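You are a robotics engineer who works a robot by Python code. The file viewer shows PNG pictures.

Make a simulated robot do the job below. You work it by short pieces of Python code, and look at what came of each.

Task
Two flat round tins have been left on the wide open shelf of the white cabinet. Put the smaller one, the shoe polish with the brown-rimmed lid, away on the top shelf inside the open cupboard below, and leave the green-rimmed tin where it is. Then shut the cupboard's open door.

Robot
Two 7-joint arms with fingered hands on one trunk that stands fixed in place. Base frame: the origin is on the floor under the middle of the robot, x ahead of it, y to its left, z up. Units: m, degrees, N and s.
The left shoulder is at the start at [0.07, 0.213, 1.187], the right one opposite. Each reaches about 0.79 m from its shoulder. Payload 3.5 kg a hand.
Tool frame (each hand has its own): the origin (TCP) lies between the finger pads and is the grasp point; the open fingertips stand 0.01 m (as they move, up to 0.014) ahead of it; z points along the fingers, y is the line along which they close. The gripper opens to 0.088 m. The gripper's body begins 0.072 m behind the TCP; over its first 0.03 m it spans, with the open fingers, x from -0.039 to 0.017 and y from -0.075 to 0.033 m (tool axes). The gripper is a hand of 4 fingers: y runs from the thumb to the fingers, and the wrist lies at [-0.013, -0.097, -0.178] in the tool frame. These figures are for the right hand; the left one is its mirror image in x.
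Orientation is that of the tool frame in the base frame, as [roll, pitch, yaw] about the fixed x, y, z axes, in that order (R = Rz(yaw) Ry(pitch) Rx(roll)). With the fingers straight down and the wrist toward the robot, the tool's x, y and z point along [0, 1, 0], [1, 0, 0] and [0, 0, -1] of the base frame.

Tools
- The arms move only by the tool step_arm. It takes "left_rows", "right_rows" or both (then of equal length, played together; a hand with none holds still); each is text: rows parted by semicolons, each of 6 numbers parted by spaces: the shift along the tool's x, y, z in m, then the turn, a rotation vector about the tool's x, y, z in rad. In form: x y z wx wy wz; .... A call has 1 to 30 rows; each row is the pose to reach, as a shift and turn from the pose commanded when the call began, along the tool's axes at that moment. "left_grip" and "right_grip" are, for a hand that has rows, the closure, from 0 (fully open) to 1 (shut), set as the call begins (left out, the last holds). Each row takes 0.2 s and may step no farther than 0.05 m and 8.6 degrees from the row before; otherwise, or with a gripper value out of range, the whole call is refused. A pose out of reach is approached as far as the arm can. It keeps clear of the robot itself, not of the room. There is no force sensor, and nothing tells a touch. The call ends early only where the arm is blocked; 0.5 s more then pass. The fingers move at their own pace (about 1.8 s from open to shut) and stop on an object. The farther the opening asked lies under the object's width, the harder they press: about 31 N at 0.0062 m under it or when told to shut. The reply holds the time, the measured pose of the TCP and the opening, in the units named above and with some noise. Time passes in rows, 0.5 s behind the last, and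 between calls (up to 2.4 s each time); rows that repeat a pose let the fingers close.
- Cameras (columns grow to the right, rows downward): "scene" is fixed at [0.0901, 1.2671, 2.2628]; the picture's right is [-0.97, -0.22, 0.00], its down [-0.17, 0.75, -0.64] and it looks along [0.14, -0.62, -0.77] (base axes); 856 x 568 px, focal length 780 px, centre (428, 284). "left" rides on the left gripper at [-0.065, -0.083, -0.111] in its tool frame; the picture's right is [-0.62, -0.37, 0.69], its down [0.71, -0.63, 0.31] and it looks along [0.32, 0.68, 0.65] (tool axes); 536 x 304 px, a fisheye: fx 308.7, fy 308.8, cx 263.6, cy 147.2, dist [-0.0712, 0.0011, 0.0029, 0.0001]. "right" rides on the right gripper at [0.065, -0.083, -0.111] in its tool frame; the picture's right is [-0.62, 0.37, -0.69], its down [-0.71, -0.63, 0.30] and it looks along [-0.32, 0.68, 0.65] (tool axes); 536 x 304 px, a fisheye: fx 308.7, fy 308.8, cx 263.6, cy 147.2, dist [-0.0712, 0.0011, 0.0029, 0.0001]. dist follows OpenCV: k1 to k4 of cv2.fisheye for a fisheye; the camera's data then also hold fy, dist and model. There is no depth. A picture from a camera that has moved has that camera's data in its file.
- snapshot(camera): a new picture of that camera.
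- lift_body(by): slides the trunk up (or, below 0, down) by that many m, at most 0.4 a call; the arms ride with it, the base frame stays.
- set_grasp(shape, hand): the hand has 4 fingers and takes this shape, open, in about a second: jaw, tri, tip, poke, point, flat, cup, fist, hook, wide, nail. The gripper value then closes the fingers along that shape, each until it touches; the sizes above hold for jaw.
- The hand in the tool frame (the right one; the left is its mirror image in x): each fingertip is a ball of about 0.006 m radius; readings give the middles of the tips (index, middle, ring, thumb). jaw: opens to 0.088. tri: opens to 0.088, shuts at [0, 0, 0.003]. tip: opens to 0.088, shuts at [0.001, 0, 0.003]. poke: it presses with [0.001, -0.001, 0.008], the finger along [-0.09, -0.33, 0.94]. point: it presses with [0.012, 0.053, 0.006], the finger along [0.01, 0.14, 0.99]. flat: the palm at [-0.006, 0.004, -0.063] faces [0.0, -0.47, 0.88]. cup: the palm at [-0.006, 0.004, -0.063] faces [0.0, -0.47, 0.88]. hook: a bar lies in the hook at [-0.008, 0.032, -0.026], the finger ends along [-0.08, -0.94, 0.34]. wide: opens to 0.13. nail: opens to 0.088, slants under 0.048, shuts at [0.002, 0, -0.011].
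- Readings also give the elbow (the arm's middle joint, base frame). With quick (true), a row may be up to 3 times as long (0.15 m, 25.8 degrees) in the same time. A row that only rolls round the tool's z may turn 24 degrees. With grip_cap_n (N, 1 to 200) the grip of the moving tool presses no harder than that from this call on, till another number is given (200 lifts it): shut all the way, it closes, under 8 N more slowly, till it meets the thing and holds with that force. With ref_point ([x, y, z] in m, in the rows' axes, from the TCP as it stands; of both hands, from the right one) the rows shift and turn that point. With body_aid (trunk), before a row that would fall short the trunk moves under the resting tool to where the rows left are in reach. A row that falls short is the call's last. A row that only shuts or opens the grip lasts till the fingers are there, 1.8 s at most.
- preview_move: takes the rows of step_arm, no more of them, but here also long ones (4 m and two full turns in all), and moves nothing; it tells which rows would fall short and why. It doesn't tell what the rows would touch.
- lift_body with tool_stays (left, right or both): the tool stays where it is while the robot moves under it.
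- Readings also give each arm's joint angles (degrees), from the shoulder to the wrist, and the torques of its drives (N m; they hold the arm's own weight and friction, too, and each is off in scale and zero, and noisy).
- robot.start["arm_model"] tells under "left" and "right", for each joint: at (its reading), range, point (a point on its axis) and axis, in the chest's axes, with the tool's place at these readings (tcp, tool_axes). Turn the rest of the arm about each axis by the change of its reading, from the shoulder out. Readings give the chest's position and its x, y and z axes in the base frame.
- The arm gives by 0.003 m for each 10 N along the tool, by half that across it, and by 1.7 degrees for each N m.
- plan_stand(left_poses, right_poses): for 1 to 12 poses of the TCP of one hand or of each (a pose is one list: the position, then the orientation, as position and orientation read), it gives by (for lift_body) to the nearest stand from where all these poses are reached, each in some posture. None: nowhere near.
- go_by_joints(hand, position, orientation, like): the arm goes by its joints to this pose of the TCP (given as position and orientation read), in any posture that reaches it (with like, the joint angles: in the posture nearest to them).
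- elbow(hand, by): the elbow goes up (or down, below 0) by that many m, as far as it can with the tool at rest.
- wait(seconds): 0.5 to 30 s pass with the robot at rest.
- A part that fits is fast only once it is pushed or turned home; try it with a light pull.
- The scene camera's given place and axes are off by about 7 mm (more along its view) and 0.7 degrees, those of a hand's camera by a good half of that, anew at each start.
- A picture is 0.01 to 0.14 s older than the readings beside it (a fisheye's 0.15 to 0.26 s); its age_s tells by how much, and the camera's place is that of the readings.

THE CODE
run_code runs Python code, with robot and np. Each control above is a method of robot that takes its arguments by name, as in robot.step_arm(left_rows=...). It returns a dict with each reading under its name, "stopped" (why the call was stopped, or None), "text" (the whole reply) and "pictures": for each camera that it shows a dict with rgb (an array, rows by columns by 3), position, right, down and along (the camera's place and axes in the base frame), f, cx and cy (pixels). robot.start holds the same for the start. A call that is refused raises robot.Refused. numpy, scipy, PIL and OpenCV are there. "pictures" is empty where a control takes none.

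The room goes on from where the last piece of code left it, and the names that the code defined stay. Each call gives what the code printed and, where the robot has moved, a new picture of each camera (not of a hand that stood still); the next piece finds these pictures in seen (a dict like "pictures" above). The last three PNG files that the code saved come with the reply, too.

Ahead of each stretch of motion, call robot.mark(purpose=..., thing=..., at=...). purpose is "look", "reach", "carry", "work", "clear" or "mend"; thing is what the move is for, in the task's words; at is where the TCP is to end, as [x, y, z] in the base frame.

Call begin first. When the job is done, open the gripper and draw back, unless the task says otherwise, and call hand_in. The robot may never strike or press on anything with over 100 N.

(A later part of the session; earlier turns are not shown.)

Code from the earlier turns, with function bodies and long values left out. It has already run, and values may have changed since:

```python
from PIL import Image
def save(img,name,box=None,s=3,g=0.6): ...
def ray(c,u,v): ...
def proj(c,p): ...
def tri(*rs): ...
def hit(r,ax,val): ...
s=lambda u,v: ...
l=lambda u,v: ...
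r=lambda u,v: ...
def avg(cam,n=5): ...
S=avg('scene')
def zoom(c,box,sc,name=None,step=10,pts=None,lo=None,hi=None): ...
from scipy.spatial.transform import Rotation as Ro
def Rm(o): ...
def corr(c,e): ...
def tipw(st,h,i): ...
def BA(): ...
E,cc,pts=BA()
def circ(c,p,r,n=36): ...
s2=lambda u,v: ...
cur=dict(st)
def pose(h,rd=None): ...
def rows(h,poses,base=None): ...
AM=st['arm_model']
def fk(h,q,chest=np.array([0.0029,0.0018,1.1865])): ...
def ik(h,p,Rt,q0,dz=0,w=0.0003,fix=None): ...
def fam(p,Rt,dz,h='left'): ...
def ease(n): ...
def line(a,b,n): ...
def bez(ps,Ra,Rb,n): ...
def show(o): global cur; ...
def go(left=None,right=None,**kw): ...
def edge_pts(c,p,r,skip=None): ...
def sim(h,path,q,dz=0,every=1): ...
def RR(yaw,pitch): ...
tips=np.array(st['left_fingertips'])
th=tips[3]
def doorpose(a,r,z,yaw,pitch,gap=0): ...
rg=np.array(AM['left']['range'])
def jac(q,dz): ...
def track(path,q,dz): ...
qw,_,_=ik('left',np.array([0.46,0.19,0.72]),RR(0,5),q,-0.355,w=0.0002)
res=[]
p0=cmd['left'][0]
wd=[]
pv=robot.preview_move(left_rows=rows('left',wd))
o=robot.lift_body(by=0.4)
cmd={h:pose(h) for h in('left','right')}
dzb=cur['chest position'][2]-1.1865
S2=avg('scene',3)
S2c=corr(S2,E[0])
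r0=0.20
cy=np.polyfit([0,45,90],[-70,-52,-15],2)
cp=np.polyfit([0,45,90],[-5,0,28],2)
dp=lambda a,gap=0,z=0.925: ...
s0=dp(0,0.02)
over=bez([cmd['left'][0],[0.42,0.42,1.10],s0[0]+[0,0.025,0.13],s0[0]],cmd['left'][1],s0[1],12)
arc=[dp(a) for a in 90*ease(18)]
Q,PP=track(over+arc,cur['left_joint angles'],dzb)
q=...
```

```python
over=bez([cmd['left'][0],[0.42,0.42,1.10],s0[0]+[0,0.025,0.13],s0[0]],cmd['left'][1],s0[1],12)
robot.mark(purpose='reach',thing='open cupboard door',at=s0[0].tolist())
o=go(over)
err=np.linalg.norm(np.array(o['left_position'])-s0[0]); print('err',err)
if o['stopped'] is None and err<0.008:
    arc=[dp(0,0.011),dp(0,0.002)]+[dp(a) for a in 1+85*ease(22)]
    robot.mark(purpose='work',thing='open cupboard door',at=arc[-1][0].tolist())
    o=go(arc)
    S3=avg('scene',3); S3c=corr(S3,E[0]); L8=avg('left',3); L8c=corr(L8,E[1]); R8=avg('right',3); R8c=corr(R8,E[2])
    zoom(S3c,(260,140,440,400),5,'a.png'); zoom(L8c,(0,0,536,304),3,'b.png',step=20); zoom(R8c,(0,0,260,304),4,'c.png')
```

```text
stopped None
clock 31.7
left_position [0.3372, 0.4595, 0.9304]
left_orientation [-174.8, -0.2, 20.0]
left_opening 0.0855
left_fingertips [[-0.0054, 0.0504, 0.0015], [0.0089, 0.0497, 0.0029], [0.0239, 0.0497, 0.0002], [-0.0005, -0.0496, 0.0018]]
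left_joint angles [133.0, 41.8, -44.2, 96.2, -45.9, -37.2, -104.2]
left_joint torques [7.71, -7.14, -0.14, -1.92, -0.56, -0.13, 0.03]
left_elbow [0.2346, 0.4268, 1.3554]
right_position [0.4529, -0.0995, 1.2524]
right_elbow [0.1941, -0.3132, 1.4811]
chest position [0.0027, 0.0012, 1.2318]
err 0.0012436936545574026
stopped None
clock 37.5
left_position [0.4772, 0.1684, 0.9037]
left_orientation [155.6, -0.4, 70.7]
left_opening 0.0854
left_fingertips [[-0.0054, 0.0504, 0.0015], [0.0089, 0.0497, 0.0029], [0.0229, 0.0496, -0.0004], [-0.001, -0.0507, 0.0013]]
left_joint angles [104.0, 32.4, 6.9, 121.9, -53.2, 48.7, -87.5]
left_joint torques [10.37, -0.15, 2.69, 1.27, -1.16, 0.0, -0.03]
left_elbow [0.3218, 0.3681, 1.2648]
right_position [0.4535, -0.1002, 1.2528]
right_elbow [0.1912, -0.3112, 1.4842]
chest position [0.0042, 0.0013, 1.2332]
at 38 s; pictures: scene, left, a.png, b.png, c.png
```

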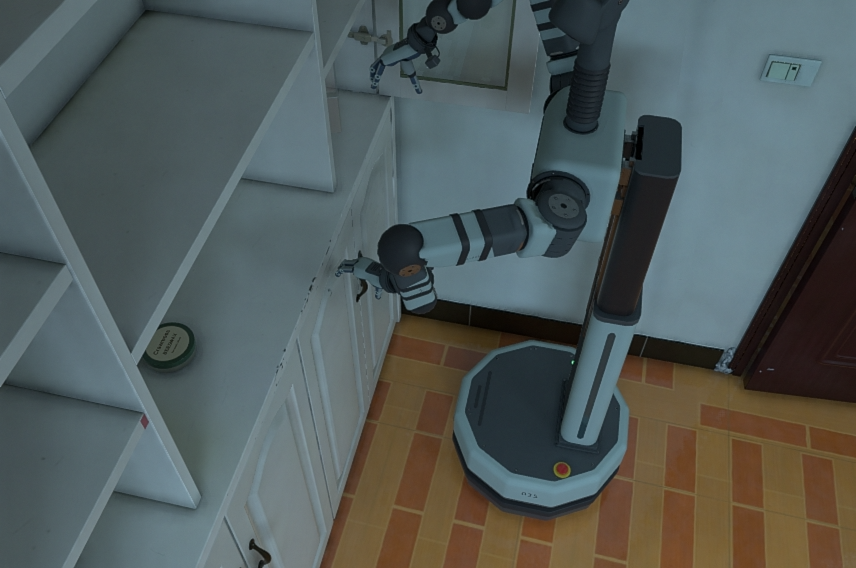

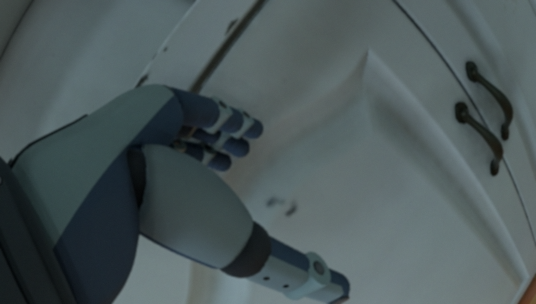

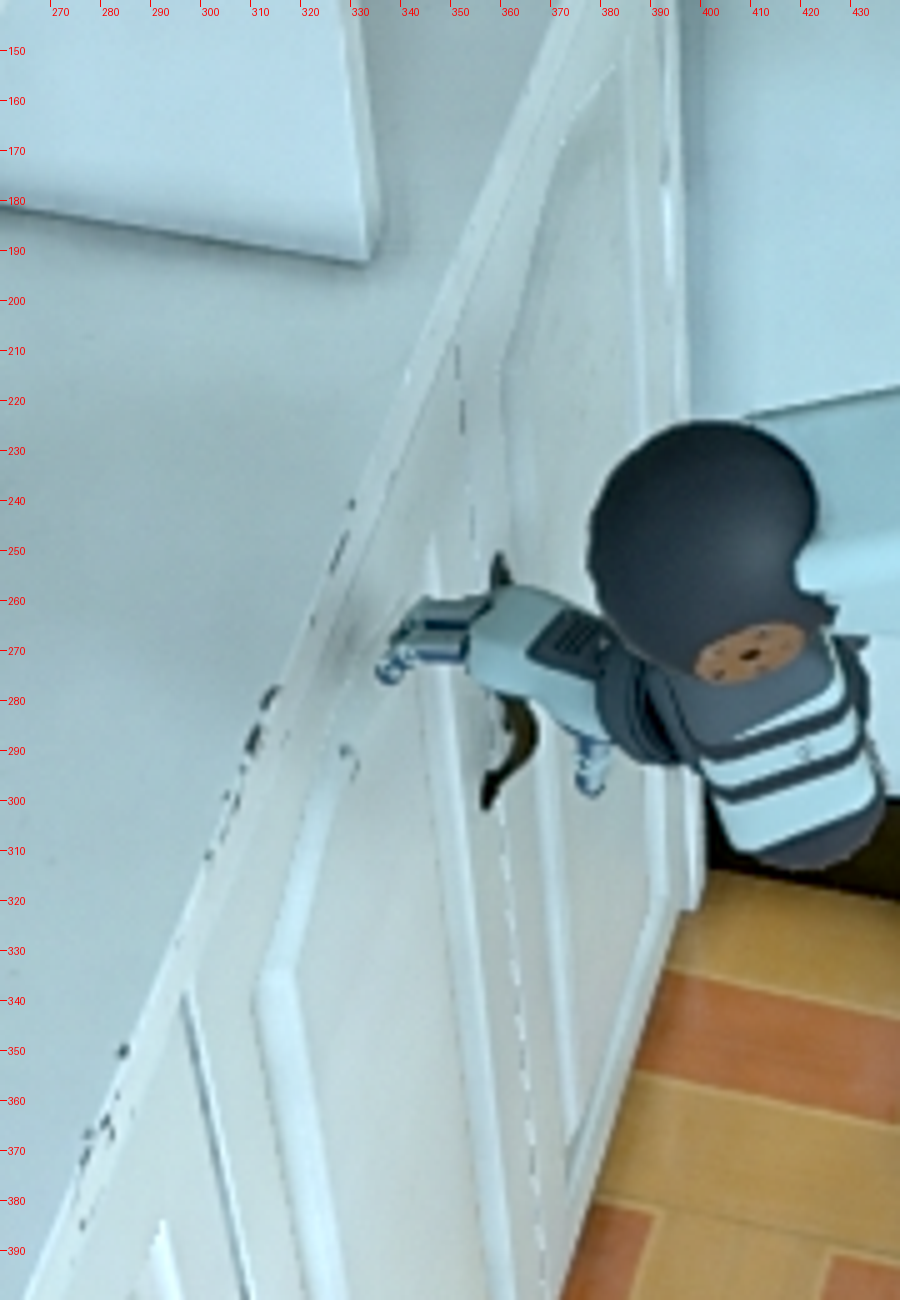

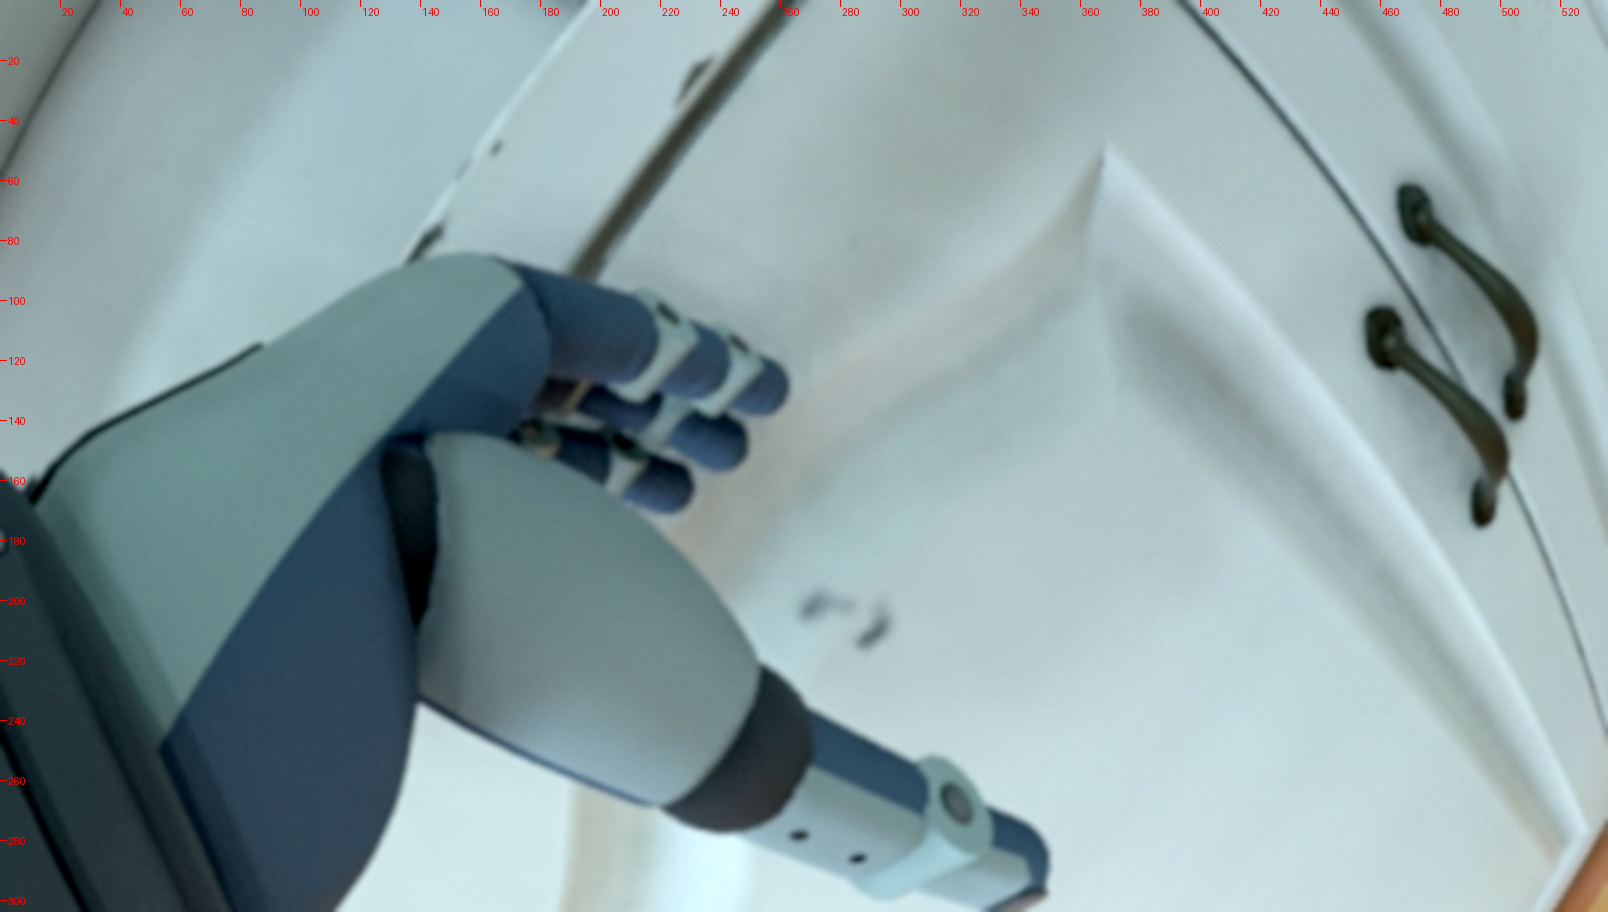

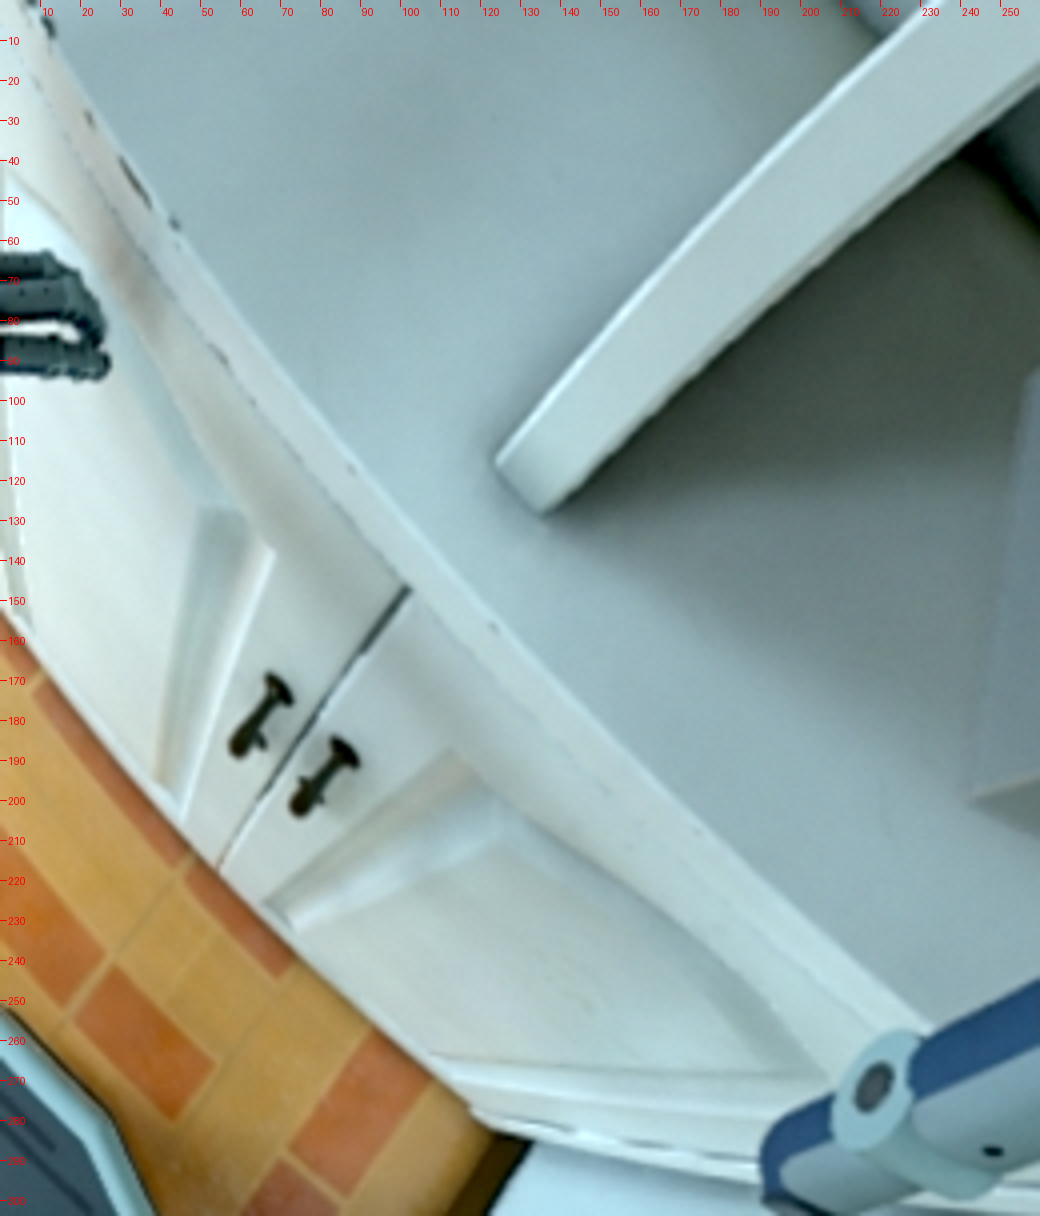

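```python
hA=tri(ray(L8c,461,112),ray(R8c,69.7,172.3)); hB=tri(ray(L8c,471.3,71),ray(R8c,86,188))
print(hA,hB)
if abs(hA[0][0]-hB[0][0])<0.003:
    end=([0.42,0.235,1.03],RR(-20,8))
    bk=bez([cmd['left'][0],cmd['left'][0]+[-0.045,0.02,0.03],end[0]],cmd['left'][1],end[1],7)
    Q,PP=track(bk,cur['left_joint angles'],dzb); print(Q.round(0)); print(PP[:,3])
    pv=robot.preview_move(left_rows=rows('left',bk)); print(pv['text'])
    if 'every row is in reach' in pv['text']:
        robot.mark(purpose='clear',thing='cupboard door',at=end[0])
        o=go(bk,left_grip=0)
        S4=avg('scene',4); L9=avg('left',3); R9=avg('right',3)
        zoom(S4,(100,0,560,568),2.5,'a.png',step=40)
        zoom(R9,(0,0,260,304),4,'b.png')
        d=np.abs(S4['rgb']/S4['rgb'][300:,650:].mean()-S['rgb']/S['rgb'][300:,650:].mean()).sum(2)
        Image.fromarray((d*300).clip(0,255).astype(np.uint8)).resize((1284,852)).save('c.png')
```

```text
(array([0.548, 0.009, 0.747]), [0.0016, 0.0016]) (array([ 0.548, -0.039,  0.758]), [0.0018, 0.0018])
[[108.  33.   5. 125. -50.  48. -85.]
 [114.  35.   2. 130. -46.  47. -83.]
 [124.  34.  -3. 135. -39.  44. -76.]
 [135.  32.  -8. 138. -31.  39. -67.]
 [144.  29. -12. 140. -26.  33. -60.]
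 [151.  25. -15. 140. -22.  27. -54.]
 [155.  23. -16. 140. -21.  22. -51.]]
[[0.315 0.374 1.279]
 [0.304 0.38  1.305]
 [0.287 0.382 1.343]
 [0.266 0.374 1.385]
 [0.243 0.36  1.421]
 [0.223 0.347 1.447]
 [0.208 0.338 1.461]]
every row is in reach
left fingertips at the last pose, as now bent (base frame): [[0.465, 0.213, 1.035], [0.47, 0.227, 1.034], [0.474, 0.24, 1.037], [0.373, 0.252, 1.022]]
stopped None
clock 39.9
left_position [0.4198, 0.237, 1.0308]
left_orientation [171.9, 0.0, 69.7]
left_opening 0.0854
left_fingertips [[-0.0054, 0.0504, 0.0015], [0.0089, 0.0497, 0.0029], [0.0229, 0.0496, -0.0004], [-0.0018, -0.0501, 0.0015]]
left_joint angles [155.0, 22.5, -17.6, 140.5, -22.6, 21.9, -52.4]
left_joint torques [7.23, -4.02, 1.87, -1.56, -0.72, 0.25, 0.02]
left_elbow [0.2102, 0.3318, 1.4651]
right_position [0.4531, -0.1001, 1.2529]
right_elbow [0.1952, -0.3125, 1.4824]
chest position [0.0029, 0.0016, 1.2311]
at 40 s; pictures: scene, left, a.png, b.png, c.png
```

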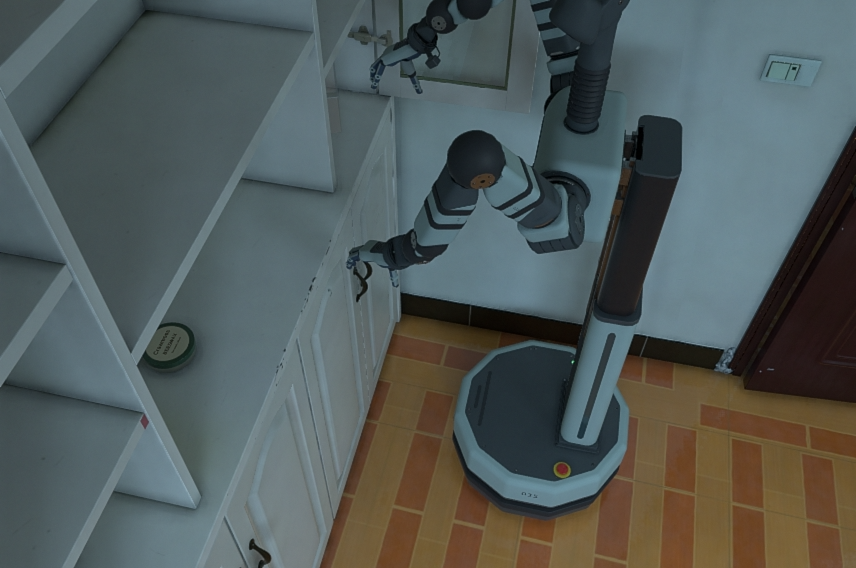

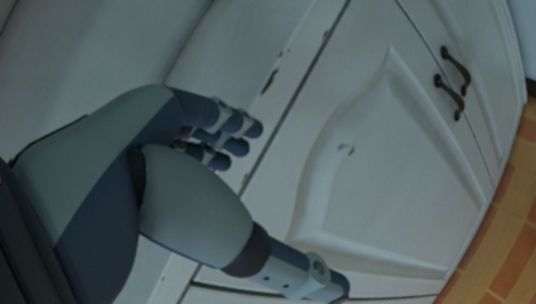

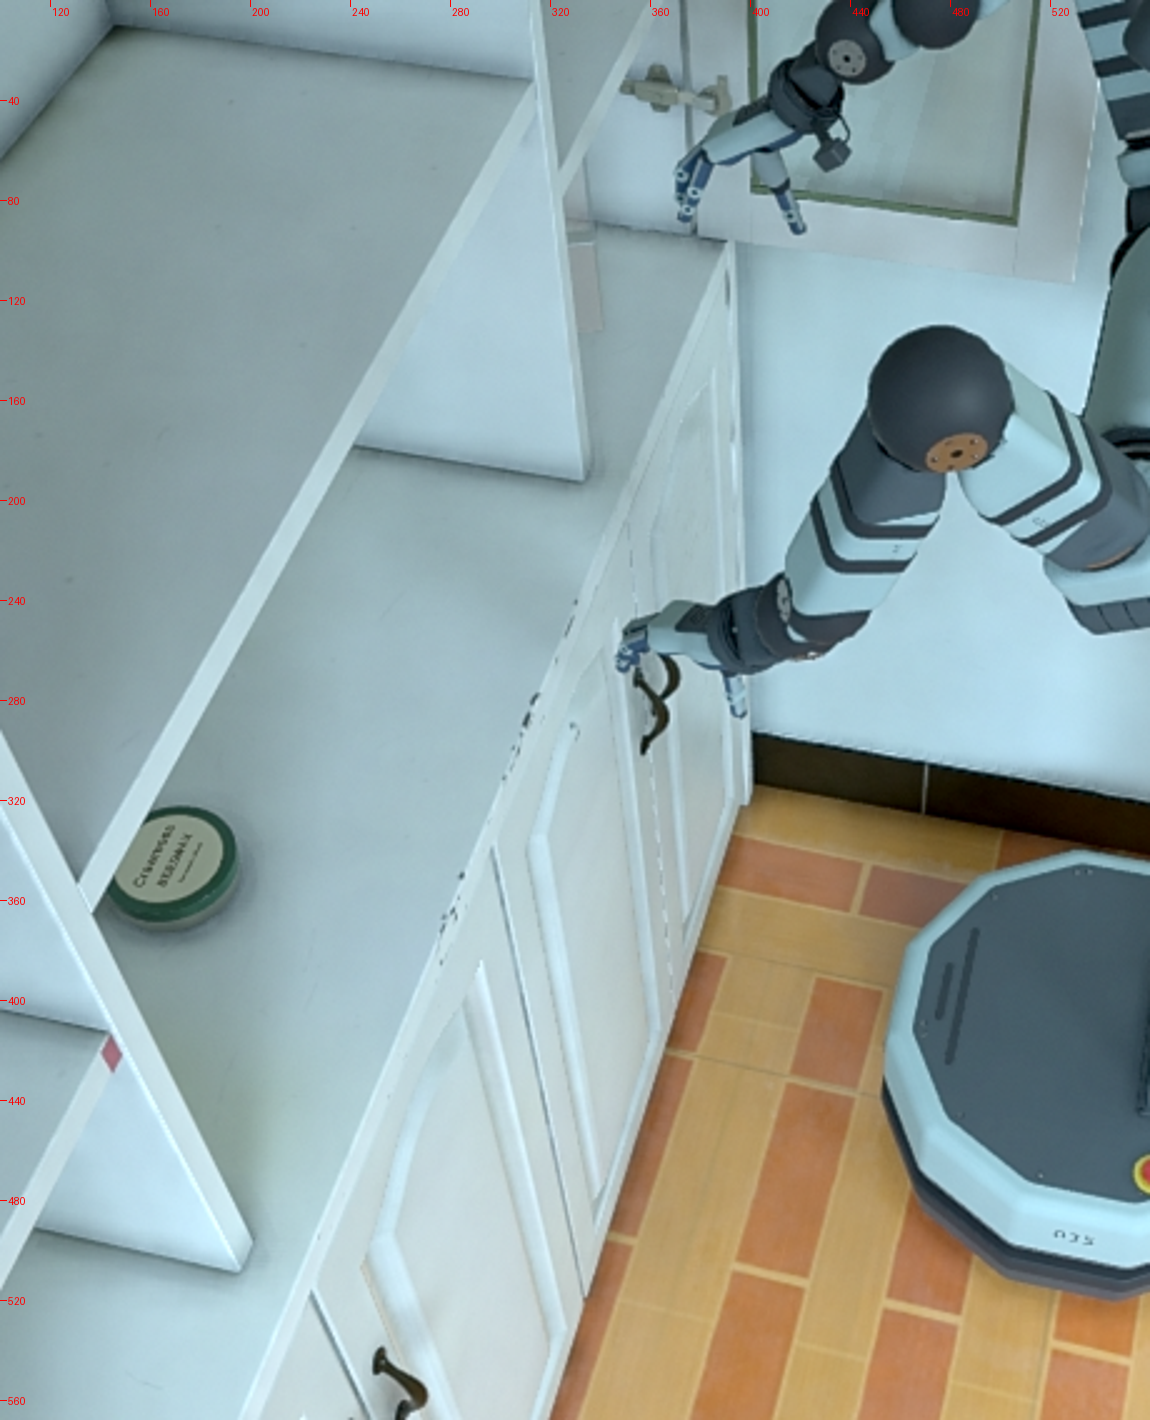

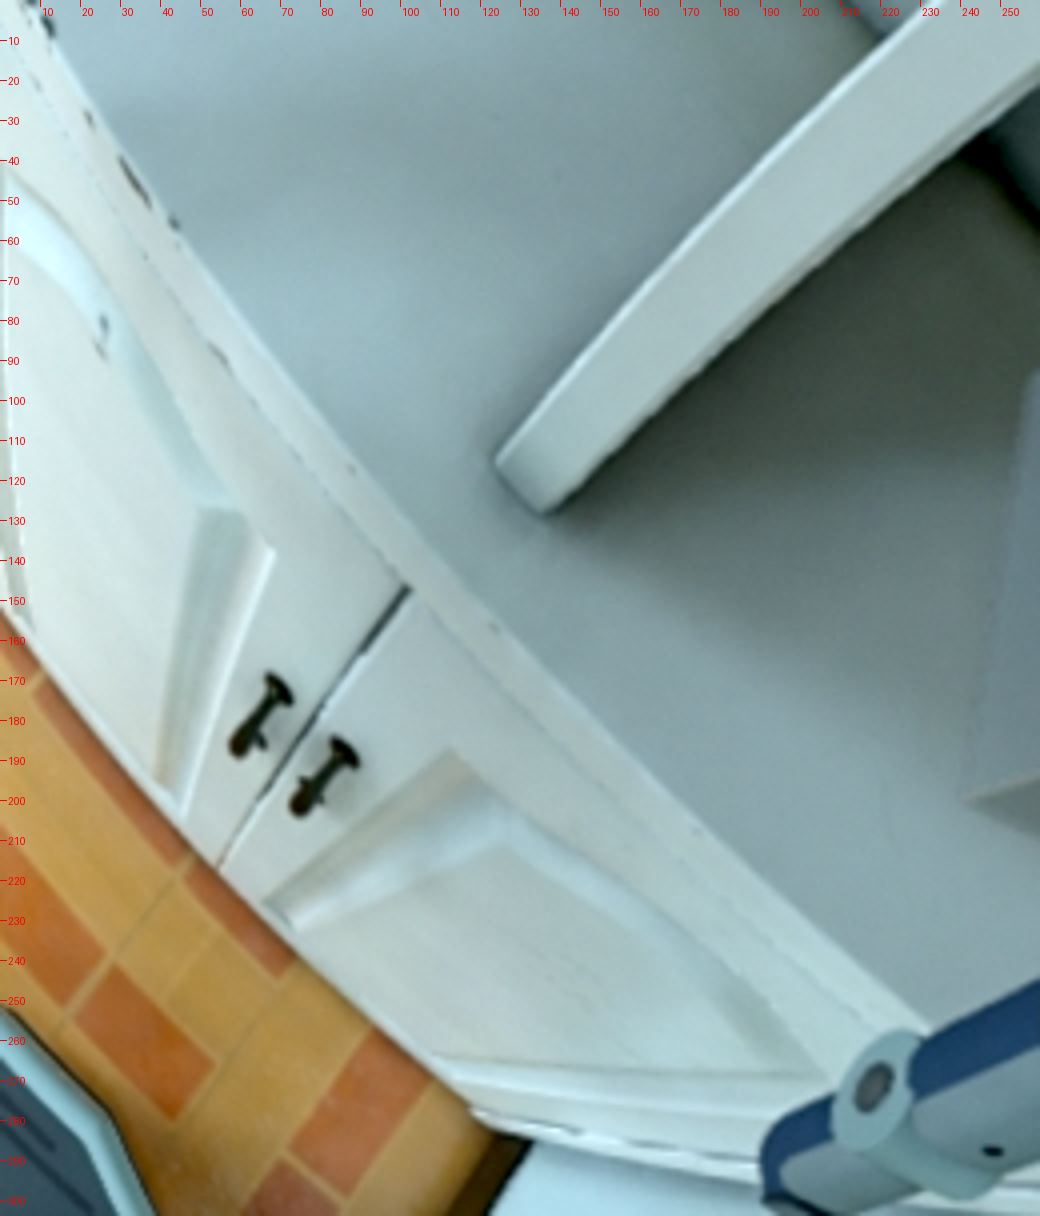

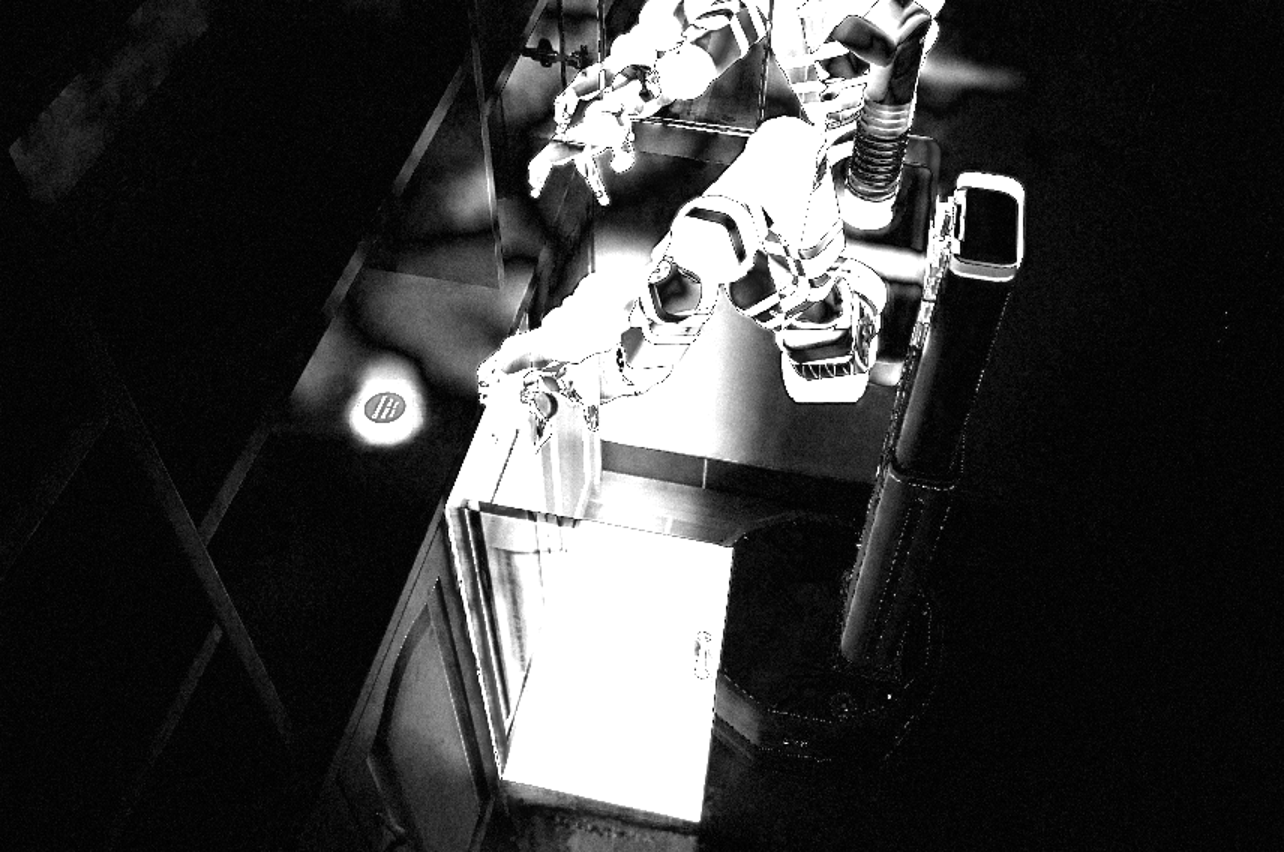

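Request:
hand_in()

```text
Handed in.
```

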